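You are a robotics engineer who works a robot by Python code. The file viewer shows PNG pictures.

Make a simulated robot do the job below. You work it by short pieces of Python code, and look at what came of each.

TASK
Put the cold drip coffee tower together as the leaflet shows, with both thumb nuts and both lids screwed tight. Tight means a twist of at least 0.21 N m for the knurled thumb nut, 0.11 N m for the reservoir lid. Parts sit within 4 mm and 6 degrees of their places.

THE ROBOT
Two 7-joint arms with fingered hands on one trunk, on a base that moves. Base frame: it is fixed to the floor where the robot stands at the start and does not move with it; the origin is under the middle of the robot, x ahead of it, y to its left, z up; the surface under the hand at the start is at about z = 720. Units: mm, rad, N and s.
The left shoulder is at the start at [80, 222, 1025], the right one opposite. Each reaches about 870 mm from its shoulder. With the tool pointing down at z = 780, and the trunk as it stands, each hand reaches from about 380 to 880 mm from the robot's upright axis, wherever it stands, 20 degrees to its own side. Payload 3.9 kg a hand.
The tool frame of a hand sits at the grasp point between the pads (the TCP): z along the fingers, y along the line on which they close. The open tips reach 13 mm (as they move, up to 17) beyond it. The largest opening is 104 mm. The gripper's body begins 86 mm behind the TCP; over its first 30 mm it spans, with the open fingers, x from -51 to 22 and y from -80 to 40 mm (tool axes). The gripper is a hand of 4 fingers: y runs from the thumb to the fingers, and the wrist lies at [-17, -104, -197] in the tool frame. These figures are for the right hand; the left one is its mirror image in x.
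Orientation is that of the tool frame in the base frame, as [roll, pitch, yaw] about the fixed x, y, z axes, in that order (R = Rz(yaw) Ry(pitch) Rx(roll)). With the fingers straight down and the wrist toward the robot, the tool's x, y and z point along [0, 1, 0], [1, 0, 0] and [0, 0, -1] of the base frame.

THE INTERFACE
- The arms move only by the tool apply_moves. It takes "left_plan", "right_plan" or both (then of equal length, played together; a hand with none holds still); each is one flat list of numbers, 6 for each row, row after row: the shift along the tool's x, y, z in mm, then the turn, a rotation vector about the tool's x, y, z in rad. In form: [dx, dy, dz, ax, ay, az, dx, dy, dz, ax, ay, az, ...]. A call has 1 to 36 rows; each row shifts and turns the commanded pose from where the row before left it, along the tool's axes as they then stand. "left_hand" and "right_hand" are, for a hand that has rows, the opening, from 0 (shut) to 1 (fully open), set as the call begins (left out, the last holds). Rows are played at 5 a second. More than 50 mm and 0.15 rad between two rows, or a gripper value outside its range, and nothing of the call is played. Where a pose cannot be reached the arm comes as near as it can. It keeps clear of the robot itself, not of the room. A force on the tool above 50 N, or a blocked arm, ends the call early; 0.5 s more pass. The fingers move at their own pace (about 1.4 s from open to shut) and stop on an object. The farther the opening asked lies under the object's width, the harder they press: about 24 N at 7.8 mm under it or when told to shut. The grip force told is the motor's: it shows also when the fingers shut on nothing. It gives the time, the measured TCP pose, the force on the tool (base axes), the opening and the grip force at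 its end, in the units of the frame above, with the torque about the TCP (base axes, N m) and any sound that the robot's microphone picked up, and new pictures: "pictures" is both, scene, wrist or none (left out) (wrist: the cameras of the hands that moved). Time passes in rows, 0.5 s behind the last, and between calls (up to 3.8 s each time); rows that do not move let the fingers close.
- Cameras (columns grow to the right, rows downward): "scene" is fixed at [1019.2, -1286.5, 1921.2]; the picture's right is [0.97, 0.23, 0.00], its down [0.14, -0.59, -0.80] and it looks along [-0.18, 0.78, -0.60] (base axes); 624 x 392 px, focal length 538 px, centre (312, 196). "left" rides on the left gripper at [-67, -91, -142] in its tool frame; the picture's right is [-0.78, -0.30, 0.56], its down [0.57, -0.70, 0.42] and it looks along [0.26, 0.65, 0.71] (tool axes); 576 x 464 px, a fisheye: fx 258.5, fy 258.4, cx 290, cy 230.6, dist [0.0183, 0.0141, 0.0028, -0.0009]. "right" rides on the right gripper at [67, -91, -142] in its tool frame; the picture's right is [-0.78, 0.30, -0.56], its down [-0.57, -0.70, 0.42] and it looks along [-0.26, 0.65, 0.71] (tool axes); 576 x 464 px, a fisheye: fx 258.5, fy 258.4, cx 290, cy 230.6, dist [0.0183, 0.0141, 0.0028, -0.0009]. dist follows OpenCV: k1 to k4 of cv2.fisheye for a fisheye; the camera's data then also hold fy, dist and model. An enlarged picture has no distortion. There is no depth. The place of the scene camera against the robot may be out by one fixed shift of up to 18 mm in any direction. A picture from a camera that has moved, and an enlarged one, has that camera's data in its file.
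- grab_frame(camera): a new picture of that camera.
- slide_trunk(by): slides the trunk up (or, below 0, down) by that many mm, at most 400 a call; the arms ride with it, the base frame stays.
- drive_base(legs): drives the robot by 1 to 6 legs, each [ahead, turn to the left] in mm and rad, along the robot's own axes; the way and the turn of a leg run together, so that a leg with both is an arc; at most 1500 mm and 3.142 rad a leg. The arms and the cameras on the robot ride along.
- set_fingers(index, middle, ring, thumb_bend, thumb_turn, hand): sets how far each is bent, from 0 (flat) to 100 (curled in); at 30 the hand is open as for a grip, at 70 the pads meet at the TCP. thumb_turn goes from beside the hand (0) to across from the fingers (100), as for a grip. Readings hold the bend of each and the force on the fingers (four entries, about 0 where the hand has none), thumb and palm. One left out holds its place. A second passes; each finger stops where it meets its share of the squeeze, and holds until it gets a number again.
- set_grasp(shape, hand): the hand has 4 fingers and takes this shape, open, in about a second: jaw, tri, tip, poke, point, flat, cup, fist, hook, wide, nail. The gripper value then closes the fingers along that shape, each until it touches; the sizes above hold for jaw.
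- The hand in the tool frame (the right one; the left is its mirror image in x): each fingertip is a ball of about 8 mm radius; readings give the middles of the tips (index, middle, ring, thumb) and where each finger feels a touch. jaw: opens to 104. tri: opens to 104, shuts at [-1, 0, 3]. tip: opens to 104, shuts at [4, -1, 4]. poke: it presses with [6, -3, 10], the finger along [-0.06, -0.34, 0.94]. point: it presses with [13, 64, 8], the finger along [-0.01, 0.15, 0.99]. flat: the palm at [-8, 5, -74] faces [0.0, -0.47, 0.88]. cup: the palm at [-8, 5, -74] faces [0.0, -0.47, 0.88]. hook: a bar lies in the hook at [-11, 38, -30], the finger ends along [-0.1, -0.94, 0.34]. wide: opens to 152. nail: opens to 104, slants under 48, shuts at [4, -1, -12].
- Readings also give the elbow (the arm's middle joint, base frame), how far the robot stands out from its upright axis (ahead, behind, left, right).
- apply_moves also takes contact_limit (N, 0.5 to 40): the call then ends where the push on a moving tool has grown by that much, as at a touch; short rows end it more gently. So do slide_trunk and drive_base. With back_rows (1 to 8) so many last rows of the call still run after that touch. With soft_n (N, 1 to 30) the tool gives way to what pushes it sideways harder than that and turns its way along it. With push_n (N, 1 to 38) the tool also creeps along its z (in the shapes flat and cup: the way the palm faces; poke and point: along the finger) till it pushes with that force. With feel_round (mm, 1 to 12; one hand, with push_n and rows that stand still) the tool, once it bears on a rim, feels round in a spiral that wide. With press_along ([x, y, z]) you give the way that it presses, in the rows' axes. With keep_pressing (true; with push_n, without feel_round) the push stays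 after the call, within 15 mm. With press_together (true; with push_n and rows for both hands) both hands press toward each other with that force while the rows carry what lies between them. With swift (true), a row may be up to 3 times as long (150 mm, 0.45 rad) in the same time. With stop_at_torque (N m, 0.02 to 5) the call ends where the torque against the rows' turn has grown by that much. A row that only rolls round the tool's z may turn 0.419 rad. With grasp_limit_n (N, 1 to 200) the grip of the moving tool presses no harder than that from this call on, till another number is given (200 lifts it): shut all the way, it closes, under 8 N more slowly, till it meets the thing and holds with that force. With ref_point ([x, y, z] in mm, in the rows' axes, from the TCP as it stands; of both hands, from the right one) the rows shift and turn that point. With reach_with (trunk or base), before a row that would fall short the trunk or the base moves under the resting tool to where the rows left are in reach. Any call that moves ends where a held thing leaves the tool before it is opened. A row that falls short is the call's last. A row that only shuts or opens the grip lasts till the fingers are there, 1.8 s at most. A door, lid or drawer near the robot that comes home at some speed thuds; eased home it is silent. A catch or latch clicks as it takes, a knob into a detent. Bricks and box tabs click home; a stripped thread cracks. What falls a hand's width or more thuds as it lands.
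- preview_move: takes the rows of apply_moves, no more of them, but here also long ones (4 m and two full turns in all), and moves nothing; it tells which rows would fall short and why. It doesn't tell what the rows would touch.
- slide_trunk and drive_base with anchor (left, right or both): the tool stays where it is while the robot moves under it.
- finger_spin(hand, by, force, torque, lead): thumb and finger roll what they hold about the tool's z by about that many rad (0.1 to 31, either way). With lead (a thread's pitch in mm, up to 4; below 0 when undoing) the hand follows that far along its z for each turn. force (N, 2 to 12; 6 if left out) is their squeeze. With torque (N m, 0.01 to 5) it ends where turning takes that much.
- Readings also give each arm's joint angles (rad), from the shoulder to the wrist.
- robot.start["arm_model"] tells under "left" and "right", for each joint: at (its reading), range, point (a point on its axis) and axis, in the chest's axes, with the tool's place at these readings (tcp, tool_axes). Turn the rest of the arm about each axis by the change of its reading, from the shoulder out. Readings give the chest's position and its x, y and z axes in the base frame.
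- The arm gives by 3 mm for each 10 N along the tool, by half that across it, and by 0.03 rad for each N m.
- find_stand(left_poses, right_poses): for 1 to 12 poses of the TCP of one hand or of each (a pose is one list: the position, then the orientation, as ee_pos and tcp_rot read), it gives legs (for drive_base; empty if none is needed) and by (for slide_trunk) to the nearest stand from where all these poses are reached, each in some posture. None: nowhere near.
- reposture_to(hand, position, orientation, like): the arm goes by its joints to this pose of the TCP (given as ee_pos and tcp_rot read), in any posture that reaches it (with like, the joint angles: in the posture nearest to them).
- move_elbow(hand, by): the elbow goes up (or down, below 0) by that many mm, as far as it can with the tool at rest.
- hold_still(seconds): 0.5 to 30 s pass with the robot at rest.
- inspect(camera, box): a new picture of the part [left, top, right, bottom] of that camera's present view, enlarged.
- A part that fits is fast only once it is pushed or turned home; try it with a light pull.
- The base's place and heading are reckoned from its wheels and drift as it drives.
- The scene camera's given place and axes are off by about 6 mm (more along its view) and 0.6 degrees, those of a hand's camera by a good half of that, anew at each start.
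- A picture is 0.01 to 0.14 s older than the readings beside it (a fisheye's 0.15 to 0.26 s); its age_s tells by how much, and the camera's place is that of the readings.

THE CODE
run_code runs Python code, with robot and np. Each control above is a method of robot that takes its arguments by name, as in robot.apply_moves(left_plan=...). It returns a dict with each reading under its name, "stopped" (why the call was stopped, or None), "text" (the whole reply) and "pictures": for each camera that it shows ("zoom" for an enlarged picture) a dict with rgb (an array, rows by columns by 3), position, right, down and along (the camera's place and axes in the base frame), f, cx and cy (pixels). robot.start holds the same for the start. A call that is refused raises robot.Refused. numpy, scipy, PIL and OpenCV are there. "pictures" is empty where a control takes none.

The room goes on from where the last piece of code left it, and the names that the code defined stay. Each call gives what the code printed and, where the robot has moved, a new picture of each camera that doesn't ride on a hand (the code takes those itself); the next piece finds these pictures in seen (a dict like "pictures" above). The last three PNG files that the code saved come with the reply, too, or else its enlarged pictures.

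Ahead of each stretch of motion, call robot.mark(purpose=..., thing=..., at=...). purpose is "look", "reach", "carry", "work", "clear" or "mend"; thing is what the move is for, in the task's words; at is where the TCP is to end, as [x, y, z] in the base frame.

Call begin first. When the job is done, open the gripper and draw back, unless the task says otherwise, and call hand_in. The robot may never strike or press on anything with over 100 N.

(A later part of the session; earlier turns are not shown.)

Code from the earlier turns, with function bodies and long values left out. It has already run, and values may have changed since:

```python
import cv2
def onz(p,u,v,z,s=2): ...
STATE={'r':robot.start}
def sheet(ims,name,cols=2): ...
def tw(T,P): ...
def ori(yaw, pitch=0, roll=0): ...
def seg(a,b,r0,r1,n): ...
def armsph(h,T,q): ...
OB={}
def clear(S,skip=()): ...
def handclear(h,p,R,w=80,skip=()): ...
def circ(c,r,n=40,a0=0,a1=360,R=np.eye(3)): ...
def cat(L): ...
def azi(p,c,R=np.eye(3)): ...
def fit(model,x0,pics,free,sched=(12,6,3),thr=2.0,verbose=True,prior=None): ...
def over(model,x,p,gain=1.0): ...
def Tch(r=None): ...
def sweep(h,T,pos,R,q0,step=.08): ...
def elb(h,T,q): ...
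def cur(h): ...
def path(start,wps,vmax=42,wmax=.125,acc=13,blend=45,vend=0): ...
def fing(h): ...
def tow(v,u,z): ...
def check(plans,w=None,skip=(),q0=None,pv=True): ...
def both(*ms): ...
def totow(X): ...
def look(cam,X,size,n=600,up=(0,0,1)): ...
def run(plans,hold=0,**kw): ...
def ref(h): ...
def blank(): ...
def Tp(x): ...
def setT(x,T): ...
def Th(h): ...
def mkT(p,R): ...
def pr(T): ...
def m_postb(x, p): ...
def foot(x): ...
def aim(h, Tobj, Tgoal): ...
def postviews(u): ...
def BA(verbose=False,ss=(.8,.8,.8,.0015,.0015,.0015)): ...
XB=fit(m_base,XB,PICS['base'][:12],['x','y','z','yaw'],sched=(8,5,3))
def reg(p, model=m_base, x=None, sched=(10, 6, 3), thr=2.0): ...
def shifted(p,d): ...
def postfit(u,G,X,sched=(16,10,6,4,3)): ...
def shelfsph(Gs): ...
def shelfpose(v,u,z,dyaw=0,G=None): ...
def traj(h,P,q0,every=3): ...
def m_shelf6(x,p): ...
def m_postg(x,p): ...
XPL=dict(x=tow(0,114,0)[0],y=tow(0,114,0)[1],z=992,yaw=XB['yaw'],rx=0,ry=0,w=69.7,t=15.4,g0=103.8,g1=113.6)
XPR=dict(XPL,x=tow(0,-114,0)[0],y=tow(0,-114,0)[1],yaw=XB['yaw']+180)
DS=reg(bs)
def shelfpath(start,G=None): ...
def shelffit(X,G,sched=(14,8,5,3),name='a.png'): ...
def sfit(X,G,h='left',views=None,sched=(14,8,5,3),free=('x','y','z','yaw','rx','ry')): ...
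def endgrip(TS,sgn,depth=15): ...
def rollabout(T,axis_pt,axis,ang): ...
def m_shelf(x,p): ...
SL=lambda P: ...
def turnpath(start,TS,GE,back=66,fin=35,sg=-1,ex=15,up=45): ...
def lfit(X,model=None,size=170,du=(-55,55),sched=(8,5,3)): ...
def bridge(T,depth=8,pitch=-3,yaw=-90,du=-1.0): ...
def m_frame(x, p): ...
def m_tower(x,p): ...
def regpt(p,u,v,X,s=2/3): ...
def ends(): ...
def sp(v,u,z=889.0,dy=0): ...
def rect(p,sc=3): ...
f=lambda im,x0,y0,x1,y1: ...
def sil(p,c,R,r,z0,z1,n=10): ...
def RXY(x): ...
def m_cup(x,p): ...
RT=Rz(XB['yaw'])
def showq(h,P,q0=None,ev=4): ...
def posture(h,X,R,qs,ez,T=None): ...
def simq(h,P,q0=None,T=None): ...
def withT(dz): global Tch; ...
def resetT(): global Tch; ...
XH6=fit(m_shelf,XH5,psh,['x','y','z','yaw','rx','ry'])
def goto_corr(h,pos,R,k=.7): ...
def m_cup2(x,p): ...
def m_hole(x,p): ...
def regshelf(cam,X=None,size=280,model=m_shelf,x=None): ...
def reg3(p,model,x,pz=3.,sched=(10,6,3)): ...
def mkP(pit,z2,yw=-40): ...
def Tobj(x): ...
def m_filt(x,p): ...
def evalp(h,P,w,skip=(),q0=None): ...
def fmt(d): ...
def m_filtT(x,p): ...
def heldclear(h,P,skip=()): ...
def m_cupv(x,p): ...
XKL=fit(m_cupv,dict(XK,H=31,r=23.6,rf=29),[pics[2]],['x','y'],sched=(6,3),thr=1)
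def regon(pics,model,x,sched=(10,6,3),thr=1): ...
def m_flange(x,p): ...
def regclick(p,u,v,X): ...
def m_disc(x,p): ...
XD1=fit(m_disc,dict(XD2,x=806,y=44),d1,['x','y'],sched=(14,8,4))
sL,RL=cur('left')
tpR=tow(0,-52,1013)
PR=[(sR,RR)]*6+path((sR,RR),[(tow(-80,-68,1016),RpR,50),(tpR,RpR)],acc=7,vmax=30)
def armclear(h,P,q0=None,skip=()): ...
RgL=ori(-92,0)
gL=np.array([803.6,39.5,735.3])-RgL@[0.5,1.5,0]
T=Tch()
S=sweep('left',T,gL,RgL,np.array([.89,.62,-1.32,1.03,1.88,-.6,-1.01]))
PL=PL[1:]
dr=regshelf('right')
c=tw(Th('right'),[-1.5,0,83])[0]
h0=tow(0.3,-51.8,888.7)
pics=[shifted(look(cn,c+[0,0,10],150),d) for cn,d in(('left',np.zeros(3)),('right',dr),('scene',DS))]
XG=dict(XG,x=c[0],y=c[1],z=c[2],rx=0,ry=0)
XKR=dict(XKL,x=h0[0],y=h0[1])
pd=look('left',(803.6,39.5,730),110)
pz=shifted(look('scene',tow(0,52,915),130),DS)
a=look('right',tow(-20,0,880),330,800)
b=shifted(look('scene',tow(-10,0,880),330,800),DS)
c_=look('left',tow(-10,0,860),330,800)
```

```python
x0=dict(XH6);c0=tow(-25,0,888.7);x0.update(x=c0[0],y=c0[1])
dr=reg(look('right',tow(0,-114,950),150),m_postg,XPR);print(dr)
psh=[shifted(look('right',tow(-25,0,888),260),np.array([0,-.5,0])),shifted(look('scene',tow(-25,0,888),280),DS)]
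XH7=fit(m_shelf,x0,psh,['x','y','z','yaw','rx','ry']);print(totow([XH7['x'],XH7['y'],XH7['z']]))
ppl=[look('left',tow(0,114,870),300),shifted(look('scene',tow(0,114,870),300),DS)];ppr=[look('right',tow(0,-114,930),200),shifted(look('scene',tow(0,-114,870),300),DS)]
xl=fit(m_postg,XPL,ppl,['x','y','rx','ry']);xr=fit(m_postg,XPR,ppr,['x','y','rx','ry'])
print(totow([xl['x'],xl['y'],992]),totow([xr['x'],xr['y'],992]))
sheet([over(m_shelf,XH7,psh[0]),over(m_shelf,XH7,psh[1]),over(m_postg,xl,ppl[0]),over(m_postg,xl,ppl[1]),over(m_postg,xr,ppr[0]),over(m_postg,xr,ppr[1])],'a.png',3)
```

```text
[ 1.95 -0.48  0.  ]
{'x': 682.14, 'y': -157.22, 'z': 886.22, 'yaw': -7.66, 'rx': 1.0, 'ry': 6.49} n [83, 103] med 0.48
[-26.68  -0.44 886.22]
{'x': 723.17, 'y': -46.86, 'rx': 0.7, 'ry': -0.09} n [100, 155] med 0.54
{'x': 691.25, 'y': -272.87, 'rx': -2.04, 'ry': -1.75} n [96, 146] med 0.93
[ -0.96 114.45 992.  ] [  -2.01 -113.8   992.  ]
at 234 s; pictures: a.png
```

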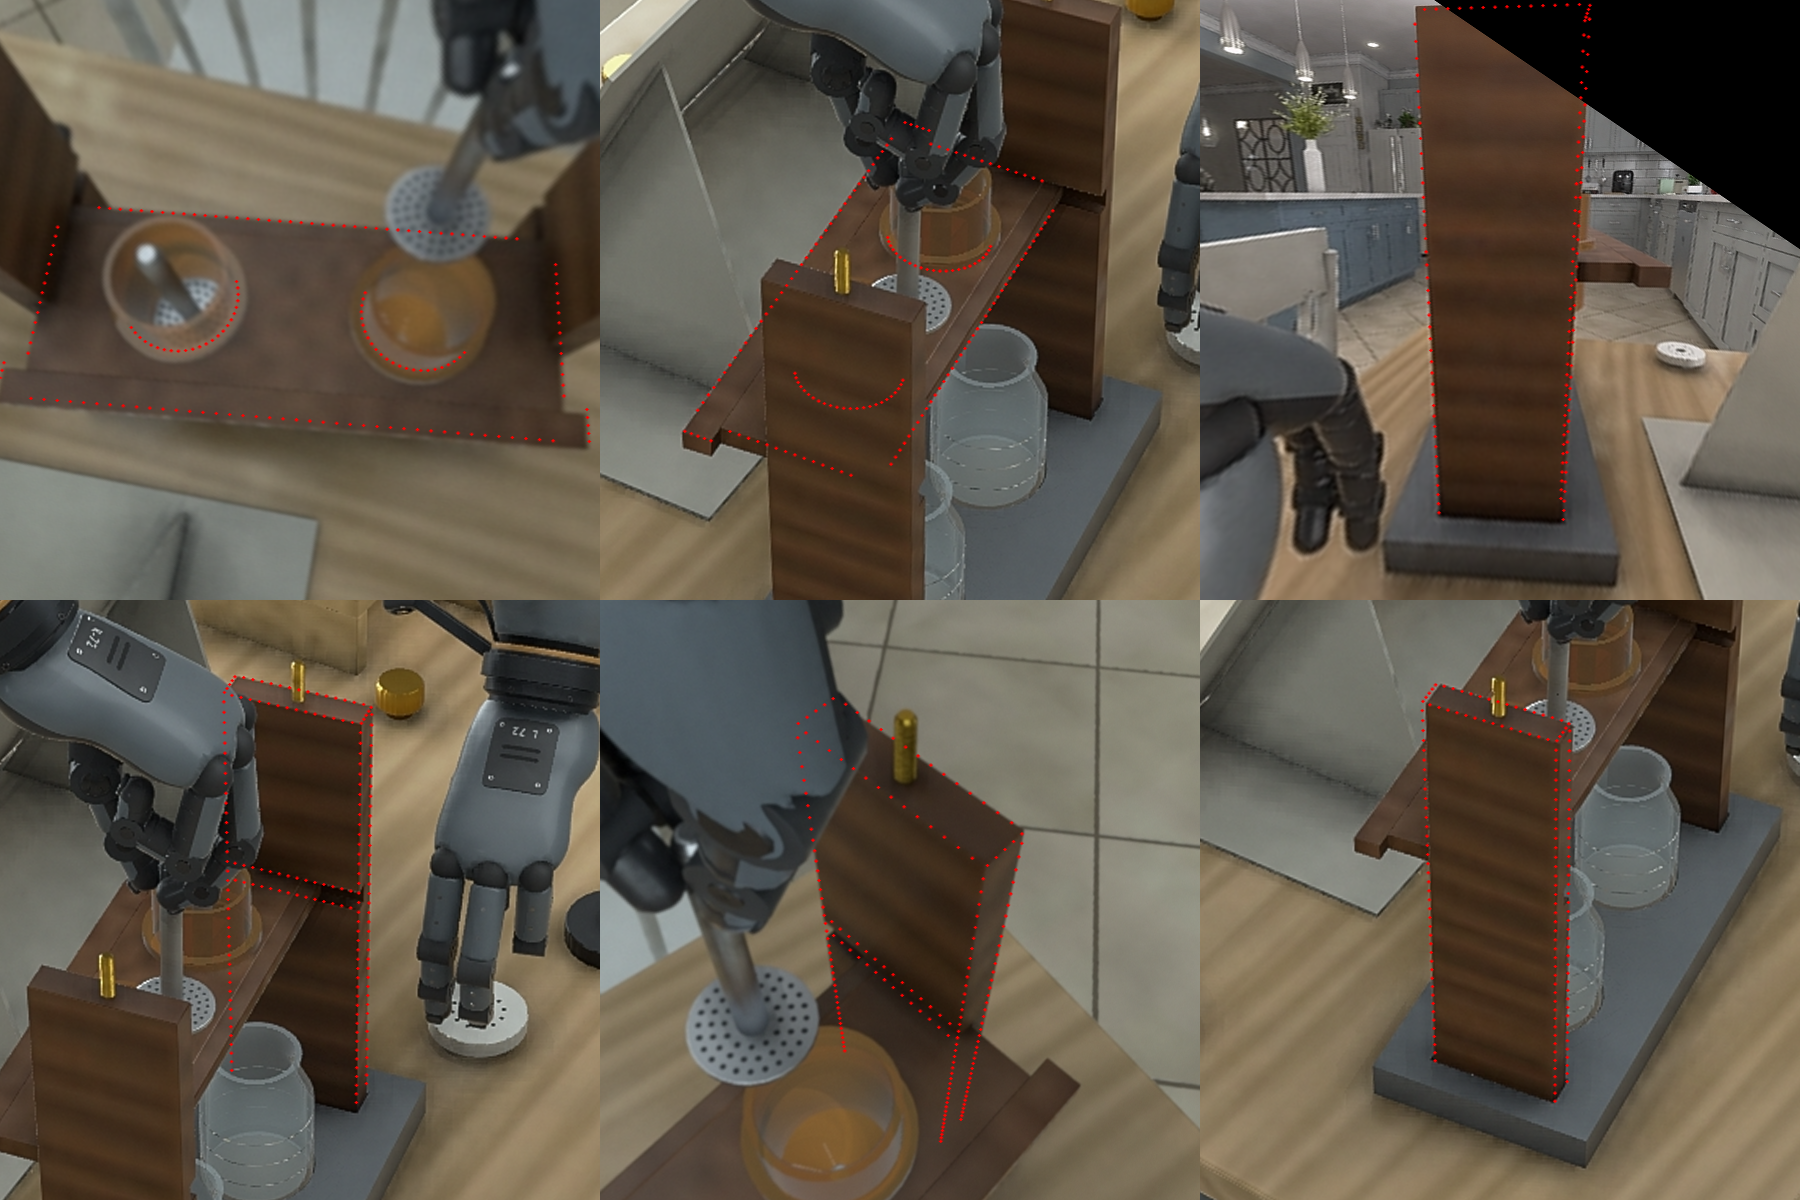

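```python
c0=tow(-29,0,888.7);x0.update(x=c0[0],y=c0[1],rx=0,ry=0)
XH7=fit(m_shelf,x0,psh,['x','y','yaw']);vs=totow([XH7['x'],XH7['y'],XH7['z']]);print(vs)
vs=vs[0];OBsave=dict(OB)
OB['shelf']=(tow(vs-4.5,0,883.5),RT,(45.5,121,5));OB['cupL']=(tow(vs,52,904),RT,(22,22,16));OB['cupR']=(tow(vs,-52,904),RT,(22,22,16));OB['stemL']=(tow(vs,52,930),RT,(5,5,12))
OB['filtR']=(tow(2,-52,933),RT,(19,19,3))
sL,RL=ref('left');Rq=ori(-98,0)
for u0,vv in((25,-105),(35,-105),(15,-108)):
    e=tow(vv+3,u0,887)
    P=path((sL,RL),[(sL+[0,15,150],None,70),(tow(10,205,1020),Rq,60),(tow(vv+5,150,1020),Rq,60),(tow(vv,u0+15,930),Rq,30),(e,Rq)],acc=10)
    print(u0);q=check({'left':P},w={'left':0},pv=False)
    check({'left':path(P[-1],[(tow(-50-18,u0,887),None)])},w={'left':0},skip=('shelf','cupL','cupR','stemL'),q0=q)
sheet([over(m_shelf,XH7,psh[0]),over(m_shelf,XH7,psh[1])],'a.png',2)
```

```text
{'x': 680.83, 'y': -156.79, 'yaw': -6.9} n [118, 108] med 0.99
[-28.04  -0.2  888.74]
25
rows 18 {('left', 'hand'): (-13, 'shelf', 26, 'row 18'), ('left', 'arm'): (47, 'sheet', 11, 'row 1')} between arms 73
   left end q [ 1.11  0.7  -1.51  1.86  1.14 -0.63  0.04] elbow [ 608.  313. 1193.] limit margin 0.29
rows 4 {('left', 'hand'): (8, 'postL', 3, 'row 4'), ('left', 'arm'): (42, 'studL', 15, 'row 4')} between arms 55
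   left end q [ 1.15  0.67 -1.5   1.75  1.3  -0.62 -0.1 ] elbow [ 611.  301. 1200.] limit margin 0.67
35
rows 18 {('left', 'hand'): (-13, 'shelf', 26, 'row 18'), ('left', 'arm'): (47, 'sheet', 11, 'row 1')} between arms 79
   left end q [ 1.1   0.73 -1.51  1.89  1.14 -0.63  0.03] elbow [ 607.  322. 1194.] limit margin 0.29
rows 4 {('left', 'hand'): (4, 'postL', 3, 'row 4'), ('left', 'arm'): (44, 'studL', 15, 'row 4')} between arms 60
   left end q [ 1.14  0.7  -1.5   1.78  1.3  -0.62 -0.11] elbow [ 611.  310. 1202.] limit margin 0.65
15
rows 18 {('left', 'hand'): (-13, 'shelf', 26, 'row 18'), ('left', 'arm'): (47, 'sheet', 11, 'row 1')} between arms 69
   left end q [ 1.11  0.67 -1.52  1.85  1.12 -0.63  0.06] elbow [ 608.  304. 1191.] limit margin 0.28
rows 4 {('left', 'hand'): (14, 'filtR', 21, 'row 4'), ('left', 'arm'): (41, 'studL', 15, 'row 4')} between arms 50
   left end q [ 1.16  0.64 -1.5   1.73  1.29 -0.62 -0.09] elbow [ 612.  292. 1199.] limit margin 0.69
at 234 s; pictures: a.png
```

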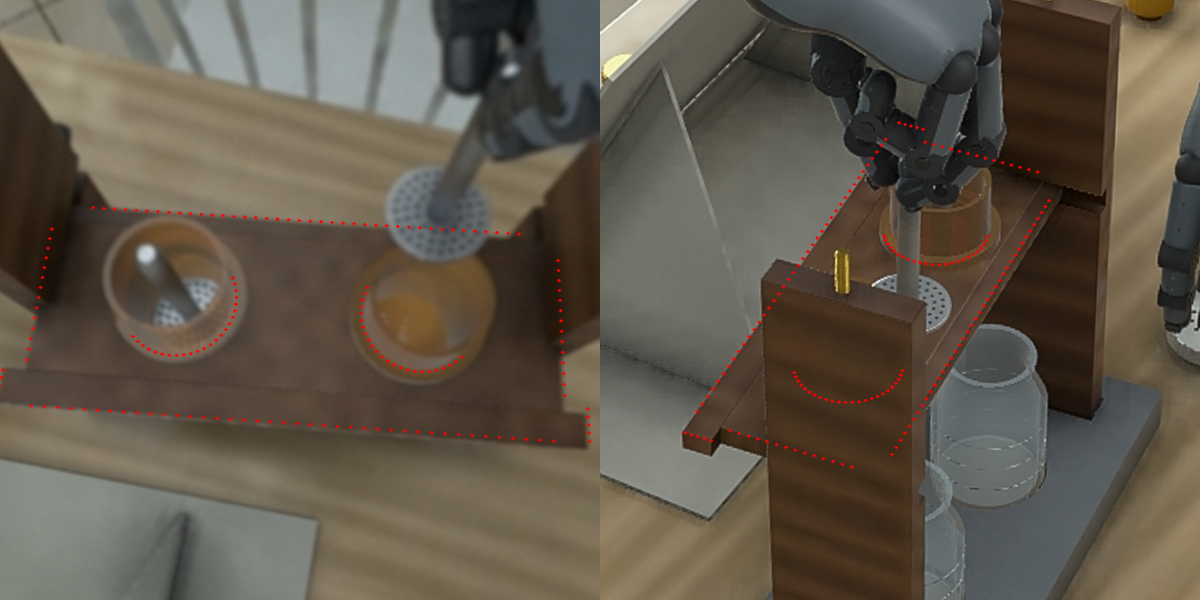

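```python
def handsph(h,w=104):
    S=seg((-17,-104,-197),(-17,-75,-158),50,38,3)+seg((-17,-62,-137),(-17,-60,-135),32,32,1)
    for x in (-32,-12,6): S+=seg((x*.6-6,-45,-112),(x,22,-76),19,14,5)
    g=w/2+8
    for x in (-35,-11,11):
        if x==-35 and STATE['r'][h+'_shape']=='tri': S+=seg((x,26,-70),(-34,32,-36),11,10,4)+seg((-34,32,-36),(-31,2,-34),10,10,3)+[[-30,-6,-57,8]]
        else: S+=seg((x,26,-70),(x,g*.5+28,-32),11,10,4)+seg((x,g*.5+28,-32),(x,g,3),10,8.5,4)
    S+=seg((3,-32,-90),(2,-g*.6-14,-42),16,12,4)+seg((2,-g*.6-14,-42),(0,-g,1),12,9,4)
    S+=[[70,-100,-152,22]]+seg((60,-95,-150),(5,-70,-138),8,8,3)
    S=np.array(S,float)
    if h=='left': S[:,0]*=-1
    return S
u0=12;e=tow(-104,u0,887.3)
P=path((sL,RL),[(sL+[0,15,150],None,70),(tow(10,205,1025),Rq,60),(tow(-100,160,1025),Rq,60),(tow(-107,u0+20,935),Rq,30),(e,Rq)],acc=9,vmax=38)
q=check({'left':P},w={'left':0});showq('left',P,None,3)
for i,(p,R) in enumerate(P): print(i+1,totow(p).round(),handclear('left',p,R,0 if i>4 else 77))
```

```text
rows 20 {('left', 'hand'): (6, 'shelf', 34, 'row 20'), ('left', 'arm'): (47, 'sheet', 11, 'row 1')} between arms 67
   left end q [ 1.11  0.66 -1.51  1.84  1.13 -0.64  0.06] elbow [ 608.  301. 1190.] limit margin 0.27
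   every row is in reach
     3 [803.  45. 822.] [ 0.96  0.82 -1.29  1.33  1.85 -0.72 -0.93] [ 591.  360. 1179.]
     6 [795.  52. 927.] [ 1.07  1.04 -1.26  1.61  1.86 -0.8  -0.76] [ 590.  401. 1236.]
     9 [ 735.   39. 1015.] [ 1.17  1.21 -1.22  1.93  1.87 -0.86 -0.6 ] [ 578.  430. 1282.]
     12 [ 638.   -2. 1013.] [ 1.19  1.22 -1.32  2.24  1.57 -0.74 -0.21] [ 578.  431. 1286.]
     15 [612. -88. 954.] [ 1.17  0.89 -1.44  2.07  1.25 -0.7   0.04] [ 609.  354. 1234.]
     18 [ 607. -128.  902.] [ 1.13  0.7  -1.5   1.88  1.14 -0.65  0.07] [ 610.  310. 1198.]
     20 [ 607. -134.  887.] [ 1.11  0.66 -1.51  1.84  1.13 -0.64  0.06] [ 608.  301. 1190.]
1 [ 66. 213. 784.] (37, 'postL', 38)
2 [ 66. 214. 799.] (38, 'postL', 38)
3 [ 66. 217. 822.] (39, 'postL', 38)
4 [ 65. 220. 854.] (42, 'postL', 38)
5 [ 63. 223. 890.] (43, 'postL', 38)
6 [ 57. 223. 927.] (59, 'postL', 38)
7 [ 45. 219. 961.] (54, 'postL', 38)
8 [ 26. 212. 992.] (55, 'studL', 38)
9 [  -0.  201. 1015.] (52, 'studL', 38)
10 [ -33.  187. 1024.] (50, 'studL', 32)
11 [ -66.  172. 1023.] (45, 'postL', 34)
12 [ -91.  147. 1013.] (33, 'sheet', 42)
13 [-102.  117.  995.] (18, 'sheet', 42)
14 [-104.   87.  974.] (19, 'sheet', 41)
15 [-106.   59.  954.] (23, 'sheet', 38)
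16 [-106.   38.  936.] (24, 'sheet', 45)
17 [-106.   25.  917.] (22, 'shelf', 34)
18 [-105.   18.  902.] (10, 'shelf', 34)
19 [-104.   14.  892.] (7, 'shelf', 34)
20 [-104.   12.  887.] (6, 'shelf', 34)
at 234 s; pictures: scene
```

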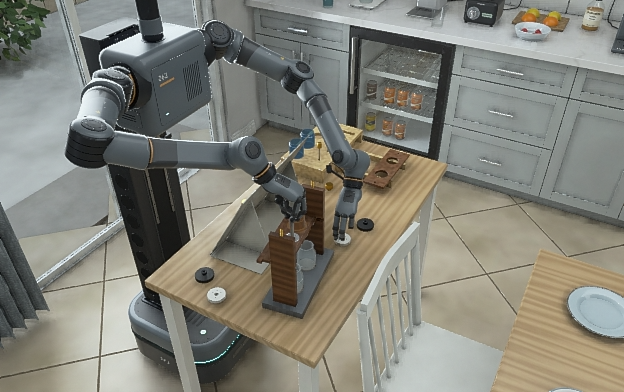

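```python
robot.mark(purpose='mend',thing='shelf',at=list(e))
r=run({'left':P},hold=1,left_hand=0.0);fing('left');print(totow(cur('left')[0]))
sheet([look('scene',tow(-70,0,890),170),look('right',tow(-70,12,890),150),look('left',tow(-70,12,890),150)],'a.png',3)
```

```text
t 238.4 stopped None
  left [606.2, -134.4, 887.0] yaw/pitch/roll -97.8 0.3 -0.1 F [0.6, -0.4, 0.3] M [-0.01, -0.03, -0.01] w 0.1 gf 9.2 
    q [1.112, 0.656, -1.511, 1.834, 1.121, -0.634, 0.068] elbow [608.3, 305.0, 1187.8]
   miss [-1.02  0.03 -0.3 ] [-0.25  0.09  0.21]
left tips [[-7.1, 3.7, 3.4], [10.5, 2.2, 3.5], [29.8, -6.1, -63.3], [0.4, -6.5, 2.0]] ff [0.0, 0.0, 0.0, 0.1, 0.0, 0.0] bend [71.0, 72.0, 100.0, 70.0, 100.0] tri
[-105.01   11.89  887.  ]
at 238 s; pictures: scene, a.png
```

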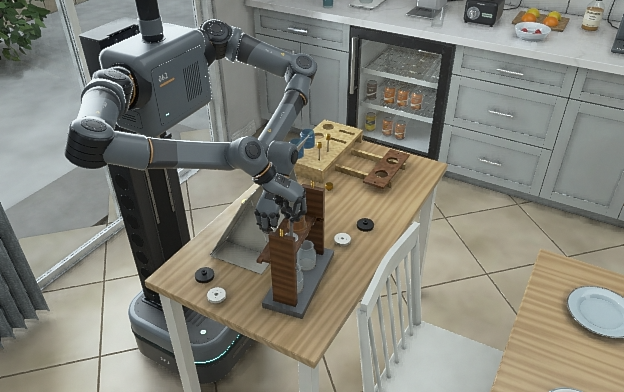

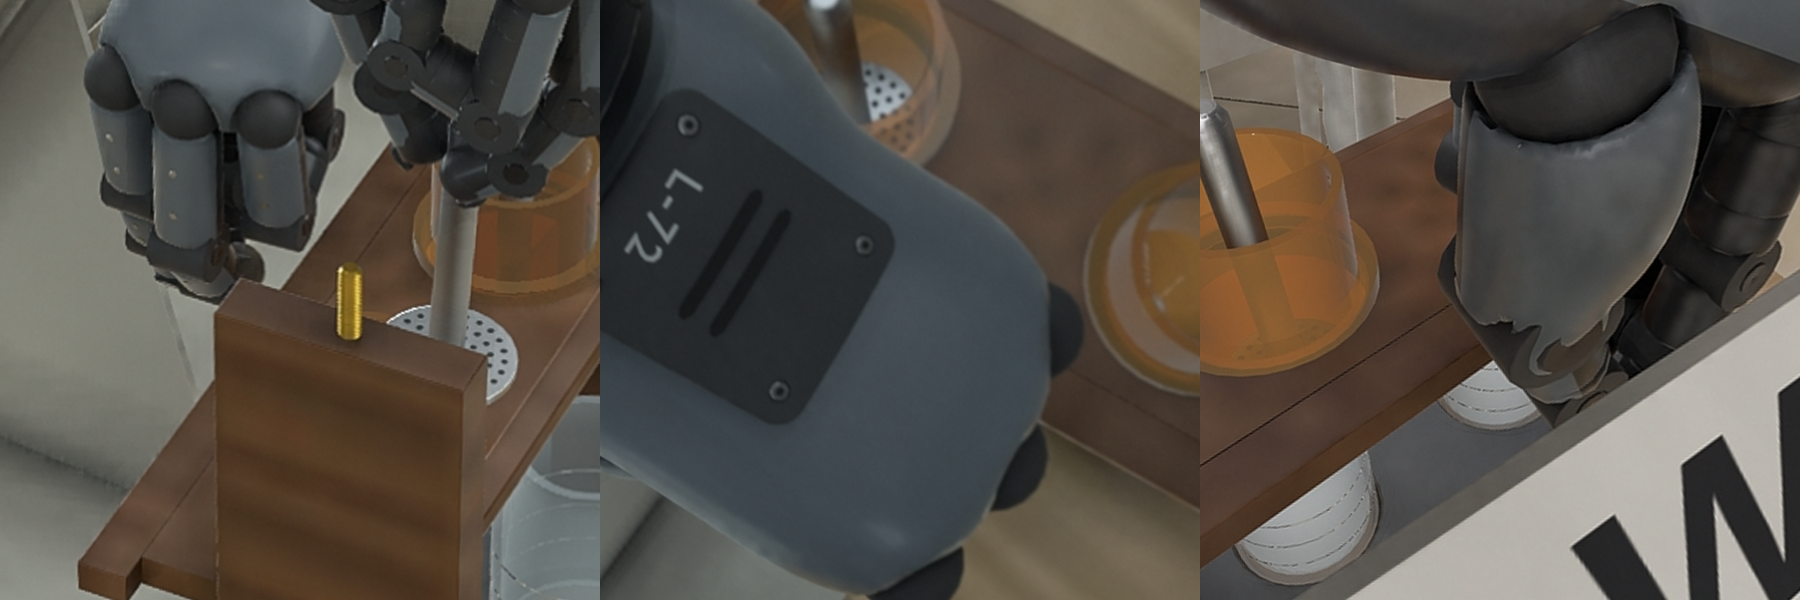

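```python
s,Rs=ref('left');P=path((s,Rs),[(s+RT@[33,0,0],None)],vmax=5,acc=4)
robot.mark(purpose='mend',thing='shelf',at=list(P[-1][0]))
r=run({'left':P},contact_limit=6);fing('left');print(totow(cur('left')[0]))
def shelfv(v0):
    c0=tow(v0,0,888.7);x0=dict(XH6,x=c0[0],y=c0[1],rx=0,ry=0,yaw=XB['yaw'])
    p=shifted(look('scene',tow(-10,0,888),280,800),DS);x=fit(m_shelf,x0,[p],['x','y','yaw'],sched=(10,6,3),prior={'y':1});print('shelf',totow([x['x'],x['y'],0]));return x,p
x_,p=shelfv(-5)
pa=shifted(look('scene',tow(-35,-114,885),70),DS);pb=look('left',tow(-35,114,885),70)
sheet([cv2.resize(over(m_shelf,x_,p),(600,600)),over(m_shelf,x_,pa),over(m_shelf,x_,pb)],'a.png',3)
```

```text
t 240.5 stopped None
  left [640.0, -138.5, 888.3] yaw/pitch/roll -97.8 0.3 -0.1 F [-0.8, 0.3, -0.7] M [-0.04, -0.01, -0.03] w 0.1 gf 9.3 
    q [1.147, 0.635, -1.492, 1.728, 1.274, -0.627, -0.075] elbow [610.2, 291.7, 1194.8]
   miss [0.09 0.39 1.  ] [-0.25  0.09  0.21]
left tips [[-7.0, 2.8, 4.0], [10.7, 1.1, 1.5], [29.7, -3.8, -64.3], [1.2, -4.9, 2.2]] ff [0.0, 0.0, 0.0, 0.0, 0.0, 0.1] bend [71.0, 72.0, 100.0, 71.0, 100.0] tri
[-70.97  12.4  888.3 ]
{'x': 704.64, 'y': -159.23, 'yaw': -6.7} n [104] med 0.68
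shelf [-4.12  0.61  0.  ]
at 240 s; pictures: scene, a.png
```

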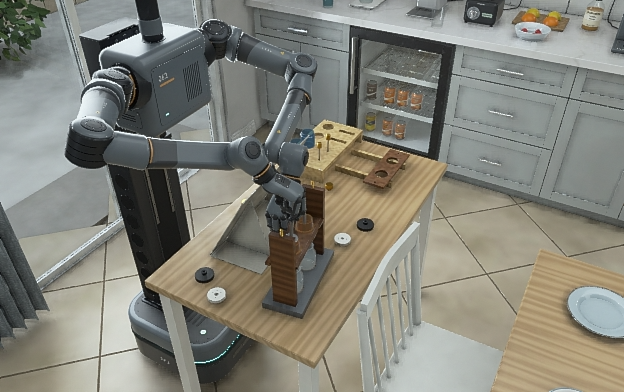

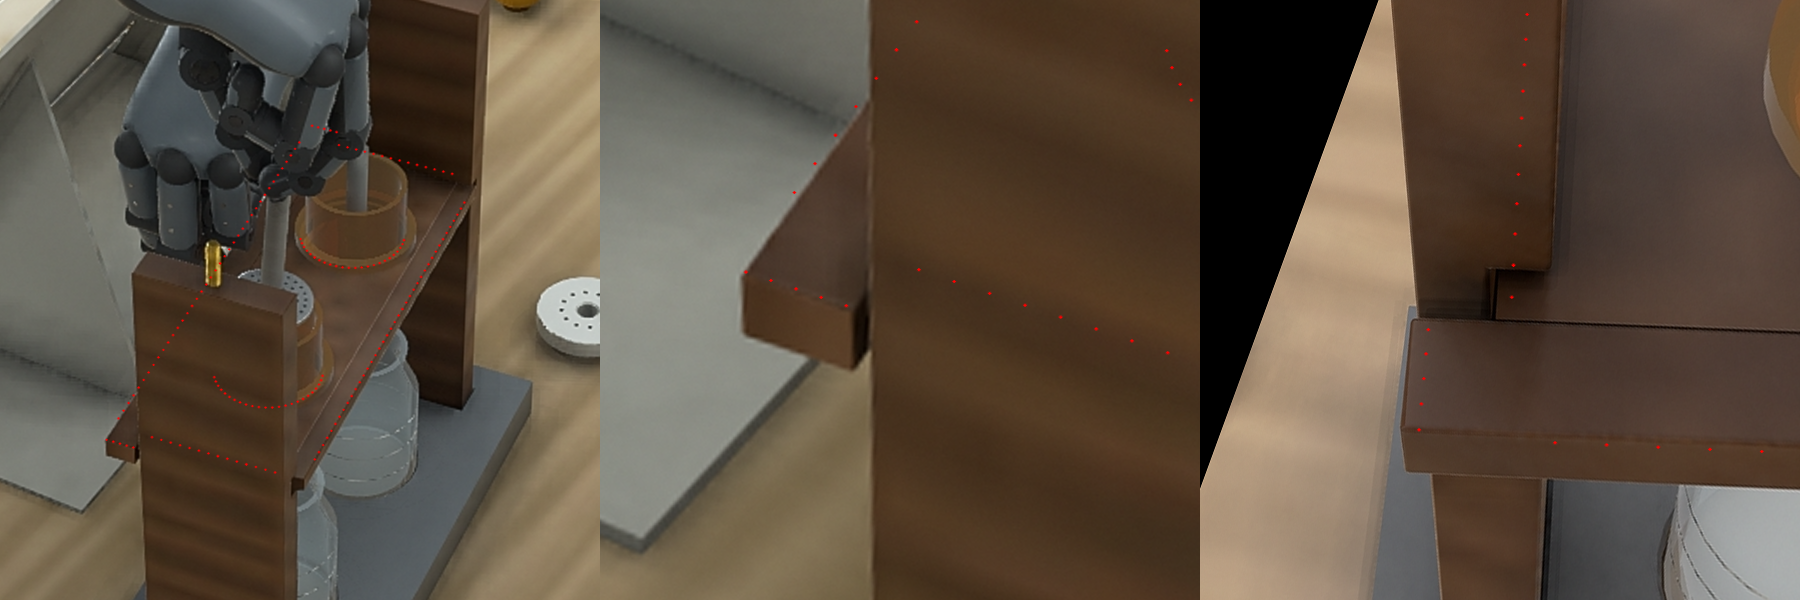

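```python
s,Rs=ref('left');P=[(s+RT@[d,0,-.5],Rs) for d in(1.3,2.6,3.6)]
r=run({'left':P},contact_limit=6);print(totow(cur('left')[0]))
x_,p=shelfv(-.5)
pa=shifted(look('scene',tow(-35,-114,885),70),DS);pb=look('left',tow(-35,114,885),70)
xl=fit(m_postg,XPL,[shifted(look('scene',tow(0,114,870),300),DS)],['x','ry']);xr=fit(m_postg,XPR,[shifted(look('scene',tow(0,-114,870),300),DS)],['x','ry'])
print(totow([xl['x'],xl['y'],992]),totow([xr['x'],xr['y'],992]))
sheet([cv2.resize(over(m_shelf,x_,p),(600,600)),pa,pb],'a.png',3)
```

```text
t 241.6 stopped None
  left [641.4, -139.1, 888.1] yaw/pitch/roll -97.8 0.3 -0.1 F [-1.1, -0.6, -0.6] M [0.0, -0.02, 0.0] w 0.1 gf 8.9 
    q [1.147, 0.634, -1.491, 1.719, 1.285, -0.627, -0.089] elbow [611.3, 292.2, 1195.3]
   miss [-2.08  0.28  1.3 ] [-0.25  0.09  0.15]
   {'left_touch': [None, [18.9, 13.6, 0.3], None, None]}
[-69.5   11.99 888.1 ]
{'x': 710.23, 'y': -159.1, 'yaw': -7.71} n [103] med 0.75
shelf [1.4  1.49 0.  ]
{'x': 723.82, 'ry': -0.08} n [149] med 0.34
{'x': 693.47, 'ry': -0.03} n [157] med 0.3
[ -0.24 113.97 992.  ] [   0.25 -113.97  992.  ]
at 242 s; pictures: scene, a.png
```

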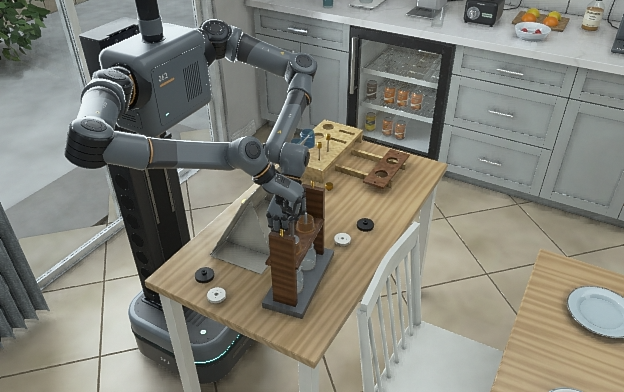

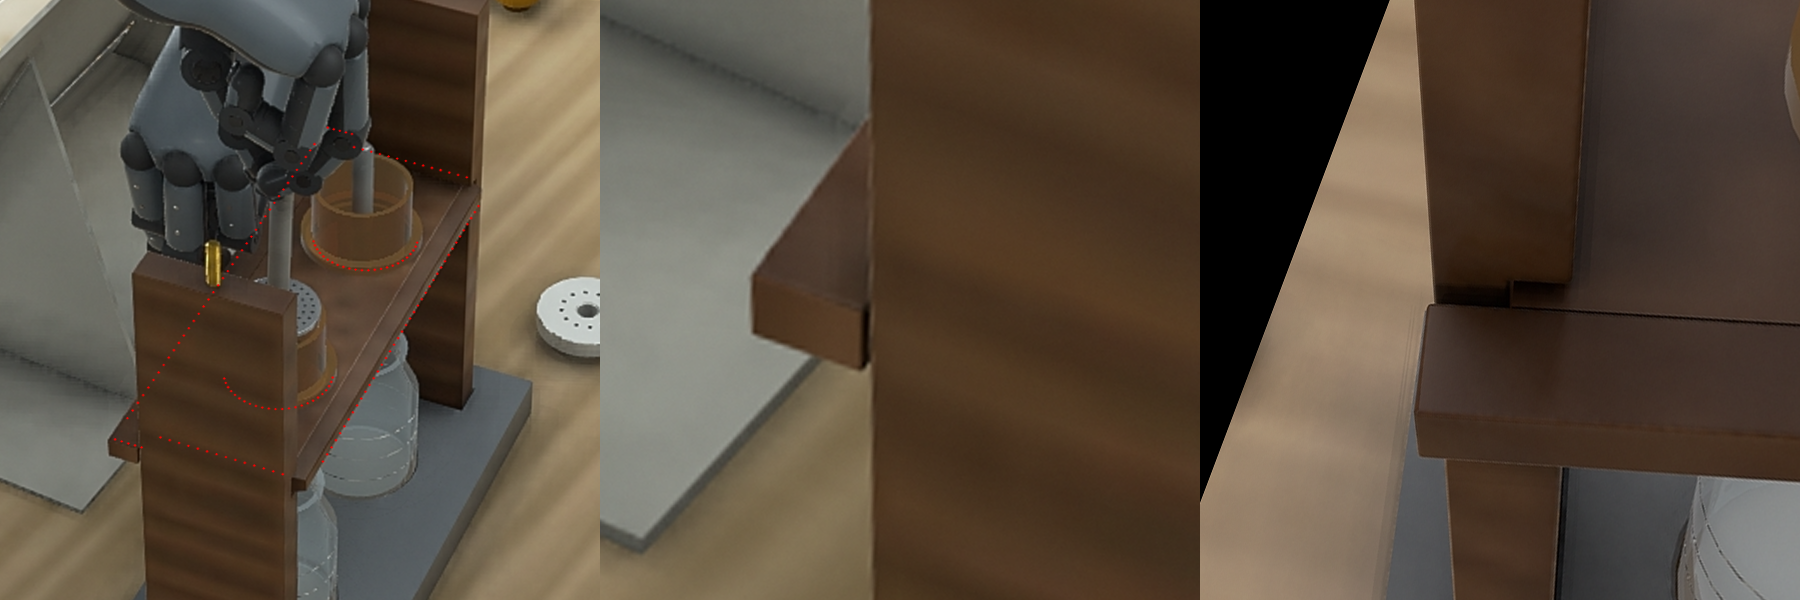

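```python
s,Rs=ref('left');P=[(s+RT@[d,0,0],Rs) for d in(1.2,2.2)]
r=run({'left':P},contact_limit=6);print(totow(cur('left')[0]))
pa=shifted(look('scene',tow(-35,-114,885),70),DS);pb=look('left',tow(-35,114,885),70)
xl=fit(m_postg,XPL,[shifted(look('scene',tow(0,114,870),300),DS)],['x','ry']);xr=fit(m_postg,XPR,[shifted(look('scene',tow(0,-114,870),300),DS)],['x','ry'])
print(totow([xl['x'],xl['y'],992]),totow([xr['x'],xr['y'],992]))
pc=shifted(look('scene',tow(0,52,905),110),DS);x_=fit(m_cupv,XKL,[pc],['x','y'],sched=(8,4,3),thr=1);print(totow([x_['x'],x_['y'],0]))
sheet([over(m_cupv,x_,pc),pa,pb],'a.png',3)
```

```text
t 242.2 stopped None
  left [644.6, -139.8, 888.5] yaw/pitch/roll -97.8 0.3 -0.1 F [-2.2, 0.4, 1.1] M [0.0, -0.01, -0.02] w 0.1 gf 9.2 
    q [1.148, 0.63, -1.489, 1.71, 1.293, -0.627, -0.098] elbow [610.0, 287.8, 1196.2]
   miss [-1.06 -0.12  1.7 ] [-0.25  0.09  0.15]
   {'left_touch': [None, [17.2, 14.8, 0.1], None, None]}
[-66.23  11.73 888.5 ]
{'x': 724.03, 'ry': -0.01} n [146] med 0.27
{'x': 693.97, 'ry': 0.17} n [154] med 0.38
[ -0.03 114.   992.  ] [   0.74 -113.9   992.  ]
{'x': 717.76, 'y': -108.89} n [56] med 0.83
[ 2.07 52.25  0.  ]
at 242 s; pictures: scene, a.png
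```

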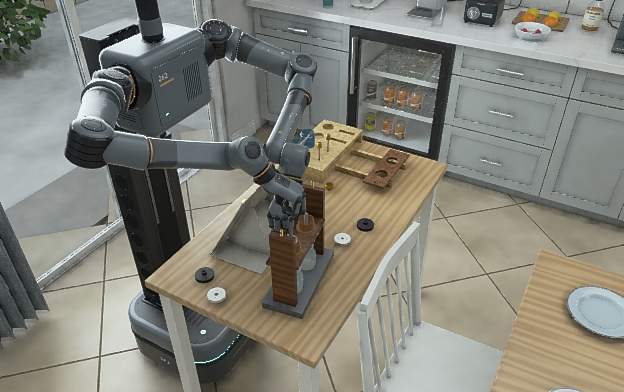

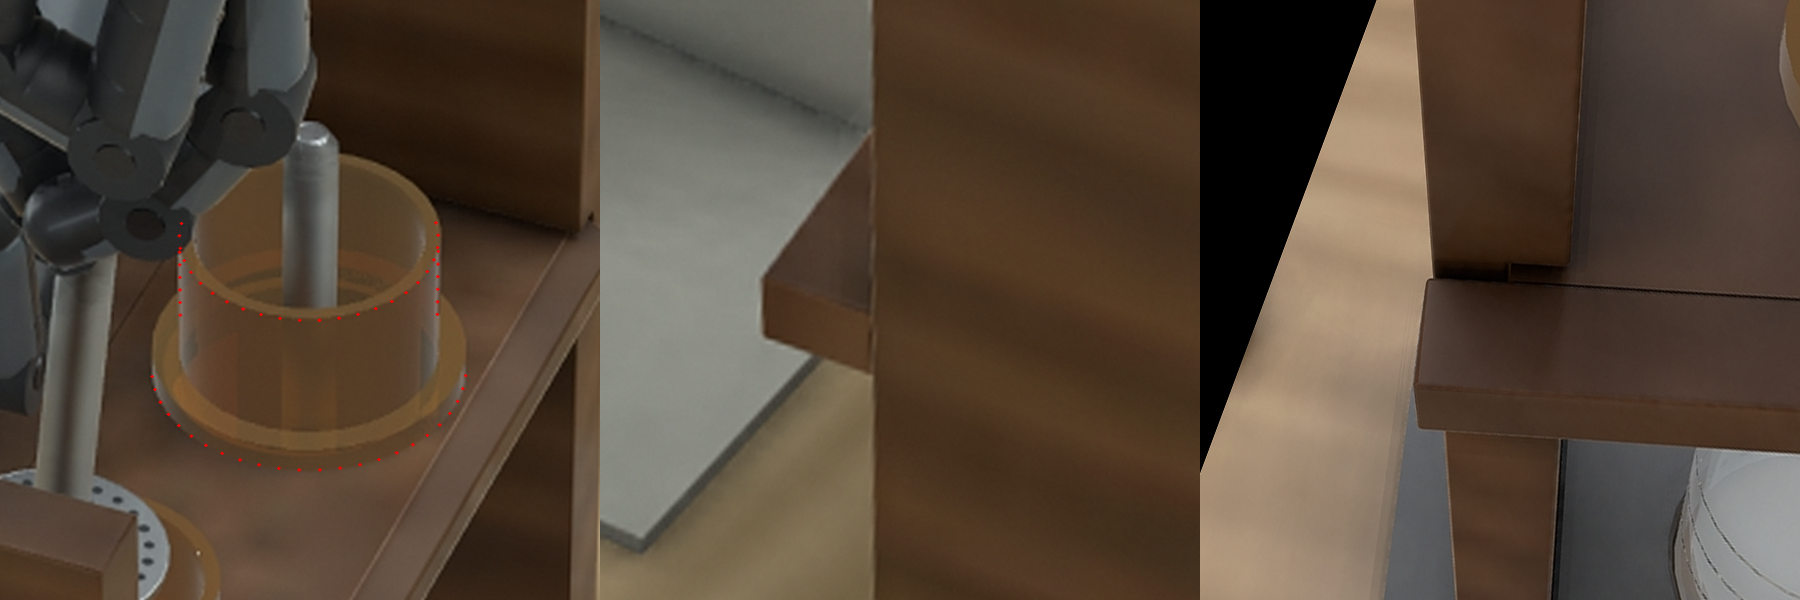

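```python
OB.update(OBsave);OB['filtR']=(tow(2,-52,933),RT,(19,19,3))
c=tw(Th('right'),[-1.5,0,83])[0]
pics=[look('left',c-[0,0,5],130),look('right',c-[0,0,5],130),shifted(look('scene',c-[0,0,5],130),DS)]
sheet([over(both((m_filtT,XG),(m_cupv,XKR)),XG,p) for p in pics],'a.png',3)
```

```text
at 242 s; pictures: a.png
```

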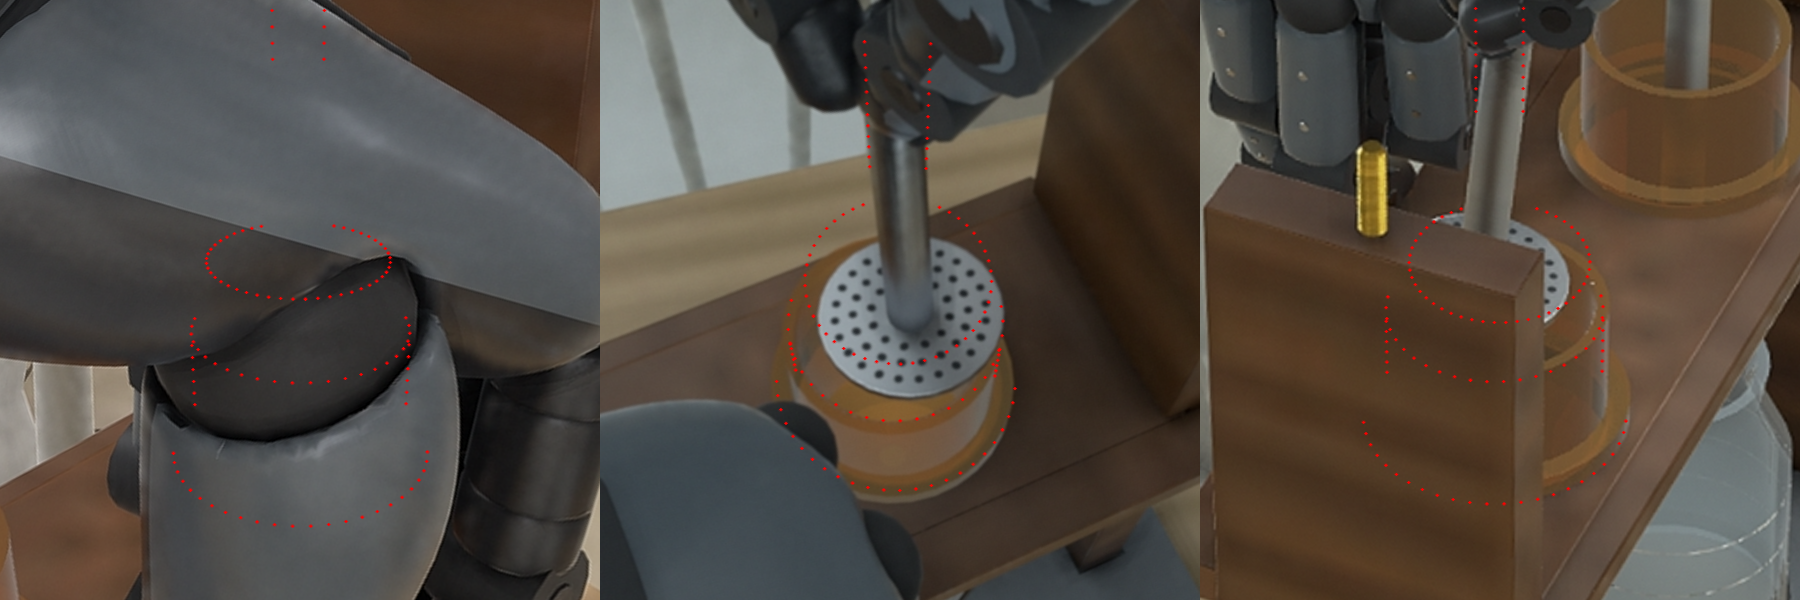

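```python
sL,RL=ref('left');pre=gL+[0,0,40]
P=path((sL,RL),[(sL+RT@[-18,2,8],None,12),(tow(-92,40,945),Rq,30),(tow(-92,160,1025),Rq,60),(tow(10,210,1020),Rq,60),(gL+[0,20,190],RgL,70),(pre,RgL)],acc=9,vmax=38)
q=check({'left':P},w={'left':0},skip=('shelf',),pv=False);print(min(handclear('left',p,R,76,('shelf',))[:2] for p,R in P[3:]))
for i,(p,R) in enumerate(P[:12]): print(i+1,totow(p).round(),handclear('left',p,R,min(76,15*i)))
```

```text
rows 20 {('left', 'hand'): (7, 'cupR', 22, 'row 1'), ('left', 'arm'): (43, 'sheet', 11, 'row 20')} between arms 49
   left end q [ 0.93  0.7  -1.3   1.14  1.9  -0.7  -1.06] elbow [ 588.  332. 1155.] limit margin 0.30
(24, 'postL')
1 [-71.  13. 889.] (3, 'shelf', 34)
2 [-83.  16. 898.] (15, 'shelf', 34)
3 [-87.  26. 919.] (30, 'shelf', 34)
4 [-91.  45. 945.] (37, 'sheet', 46)
5 [-92.  74. 968.] (34, 'postL', 25)
6 [-92. 105. 988.] (30, 'postL', 25)
7 [ -88.  136. 1008.] (38, 'sheet', 50)
8 [ -70.  165. 1020.] (26, 'postL', 34)
9 [ -39.  186. 1022.] (24, 'postL', 34)
10 [  -7.  202. 1015.] (29, 'studL', 33)
11 [ 21. 214. 994.] (37, 'postL', 41)
12 [ 41. 223. 964.] (39, 'postL', 38)
at 242 s; pictures: none, as the robot has not moved
```

```python
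robot.mark(purpose='reach',thing='first white disc',at=list(pre))
r=run({'left':P},hold=0);fing('right')
pics=[look('right',c-[0,0,5],130),shifted(look('scene',c+[0,0,10],150),DS)]
sheet([over(both((m_filtT,XG),(m_flange,XKR)),XG,p) for p in pics]+[look('right',tow(0,0,890),300)],'a.png',3)
```

```text
t 246.6 stopped None
  left [801.7, 41.2, 776.1] yaw/pitch/roll -91.8 -0.1 -0.1 F [-0.3, -0.1, -0.8] M [-0.01, 0.0, -0.01] w 0.1 gf 8.7 
    q [0.918, 0.698, -1.29, 1.148, 1.871, -0.702, -1.044] elbow [581.8, 333.9, 1154.3]
   miss [-1.45  0.18  0.8 ] [0.15 0.05 0.22]
right tips [[6.8, 5.4, 2.8], [-10.8, 2.2, 1.9], [-30.1, -5.1, -63.3], [-0.1, -5.2, 0.5]] ff [2.0, 2.0, 0.0, 0.1, 2.1, 0.0] bend [71.0, 72.0, 100.0, 72.0, 100.0] tri
at 247 s; pictures: scene, a.png
```

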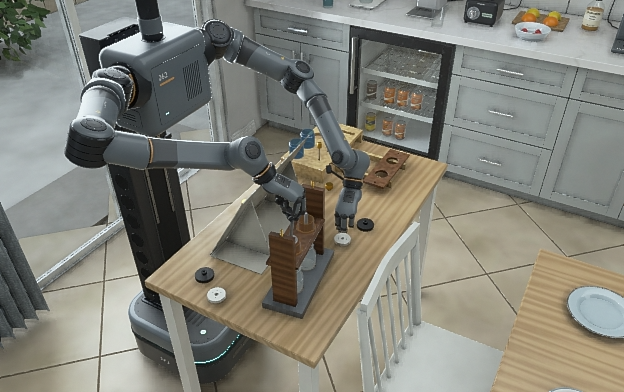

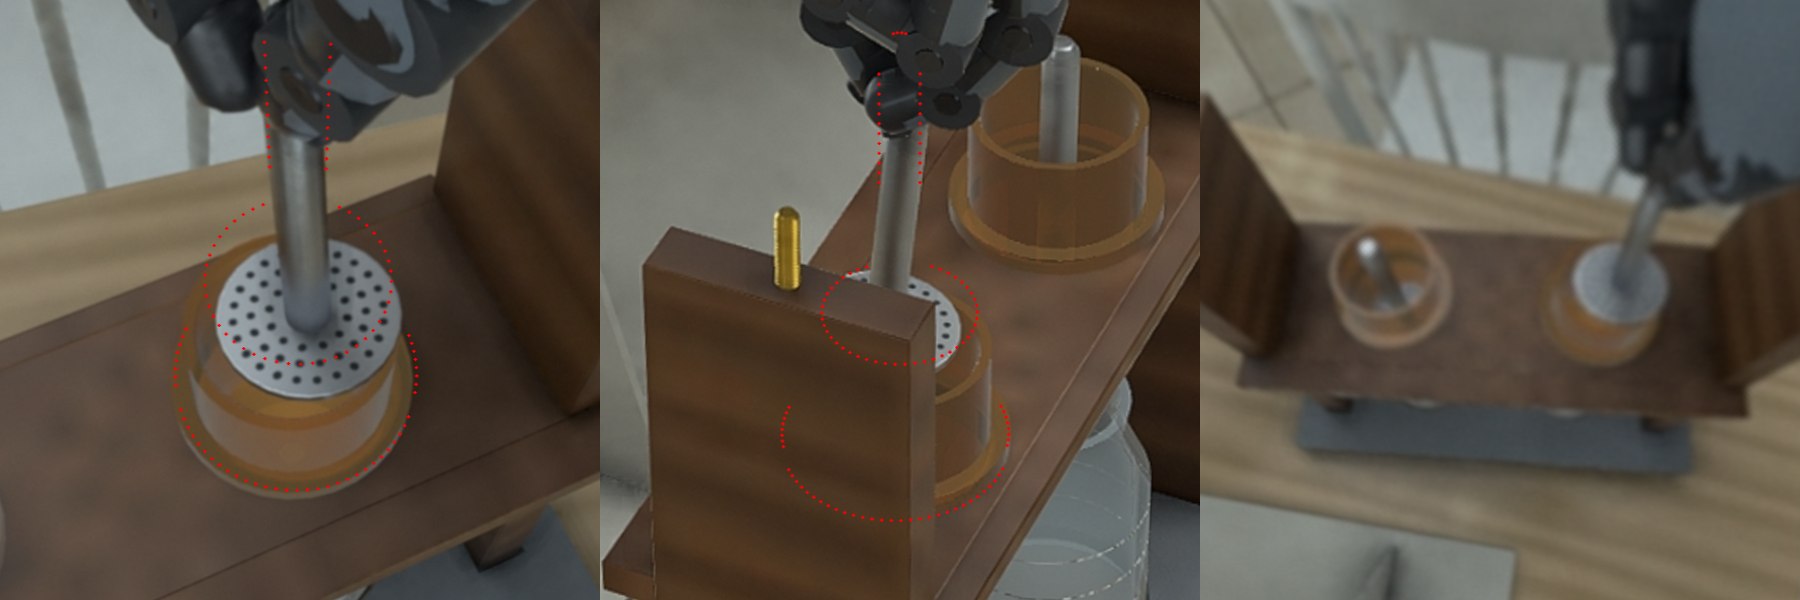

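```python
def m_cupR(x,p):
    R=RXY(x);c=np.array([x['x'],x['y'],x['z']]);a=azi(p,c,R)
    if p['cam']=='scene': return cat([circ(c,x['rf'],10,a+35,a+85,R=R),circ(c+[0,0,3.5],x['rf'],6,a+85,a+120,R=R),circ(c+[0,0,31],23.6,8,a+70,a+130),sil(p,c,R,23.6,12,28,6)[1]])
    return m_flange(x,p)
def m_filtR(x,p):
    if p['cam']!='scene': return m_filtT(x,p)
    R=RXY(x);c=np.array([x['x'],x['y'],x['z']]);a=azi(p,c,R);t=c+R@[0,0,x['td']]
    return cat([circ(t,x['rd'],16,a+50,a+155,R=R),circ(t,x['rd'],5,a+200,a+220,R=R)]+sil(p,c,R,x['r'],20,58,12))
ps_=shifted(look('scene',c-[0,0,0],120),DS);prr=look('right',c-[0,0,5],130)
xs=fit(m_cupR,XKR,[ps_],['x','y'],sched=(8,4,3),thr=1,prior={'y':.5});print('cup by scene',totow([xs['x'],xs['y'],0]))
prr=regon([regclick(prr,296,382,[xs['x'],xs['y'],890])],m_flange,xs,(5,3))[0];print(prr['position']-look('right',c,130)['position'])
d0=onz(prr,309,318,935,1);print(totow(d0))
XG=fit(m_filtR,dict(XG,x=d0[0],y=d0[1],z=930,rx=-1,ry=4),[prr,ps_],['x','y','z','rx','ry'],sched=(10,6,3,2));print(totow([XG['x'],XG['y'],XG['z']]),tw(np.linalg.inv(Th('right')),[XG['x'],XG['y'],XG['z']]))
sheet([over(both((m_filtR,XG),(m_cupR,xs)),XG,p) for p in(prr,ps_)],'a.png',2)
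```

```text
{'x': 702.33, 'y': -209.66} n [30] med 0.49
cup by scene [  0.41 -49.67   0.  ]
   reg right [-0.89 -0.82  0.  ]
[1.64 0.08 0.  ]
[ -5.65 -51.3  935.  ]
{'x': 695.67, 'y': -210.95, 'z': 932.82, 'rx': -0.63, 'ry': 4.52} n [37, 16] med 0.52
[ -6.01 -51.86 932.82] [[ 1.83 -7.93 79.89]]
at 247 s; pictures: a.png
```

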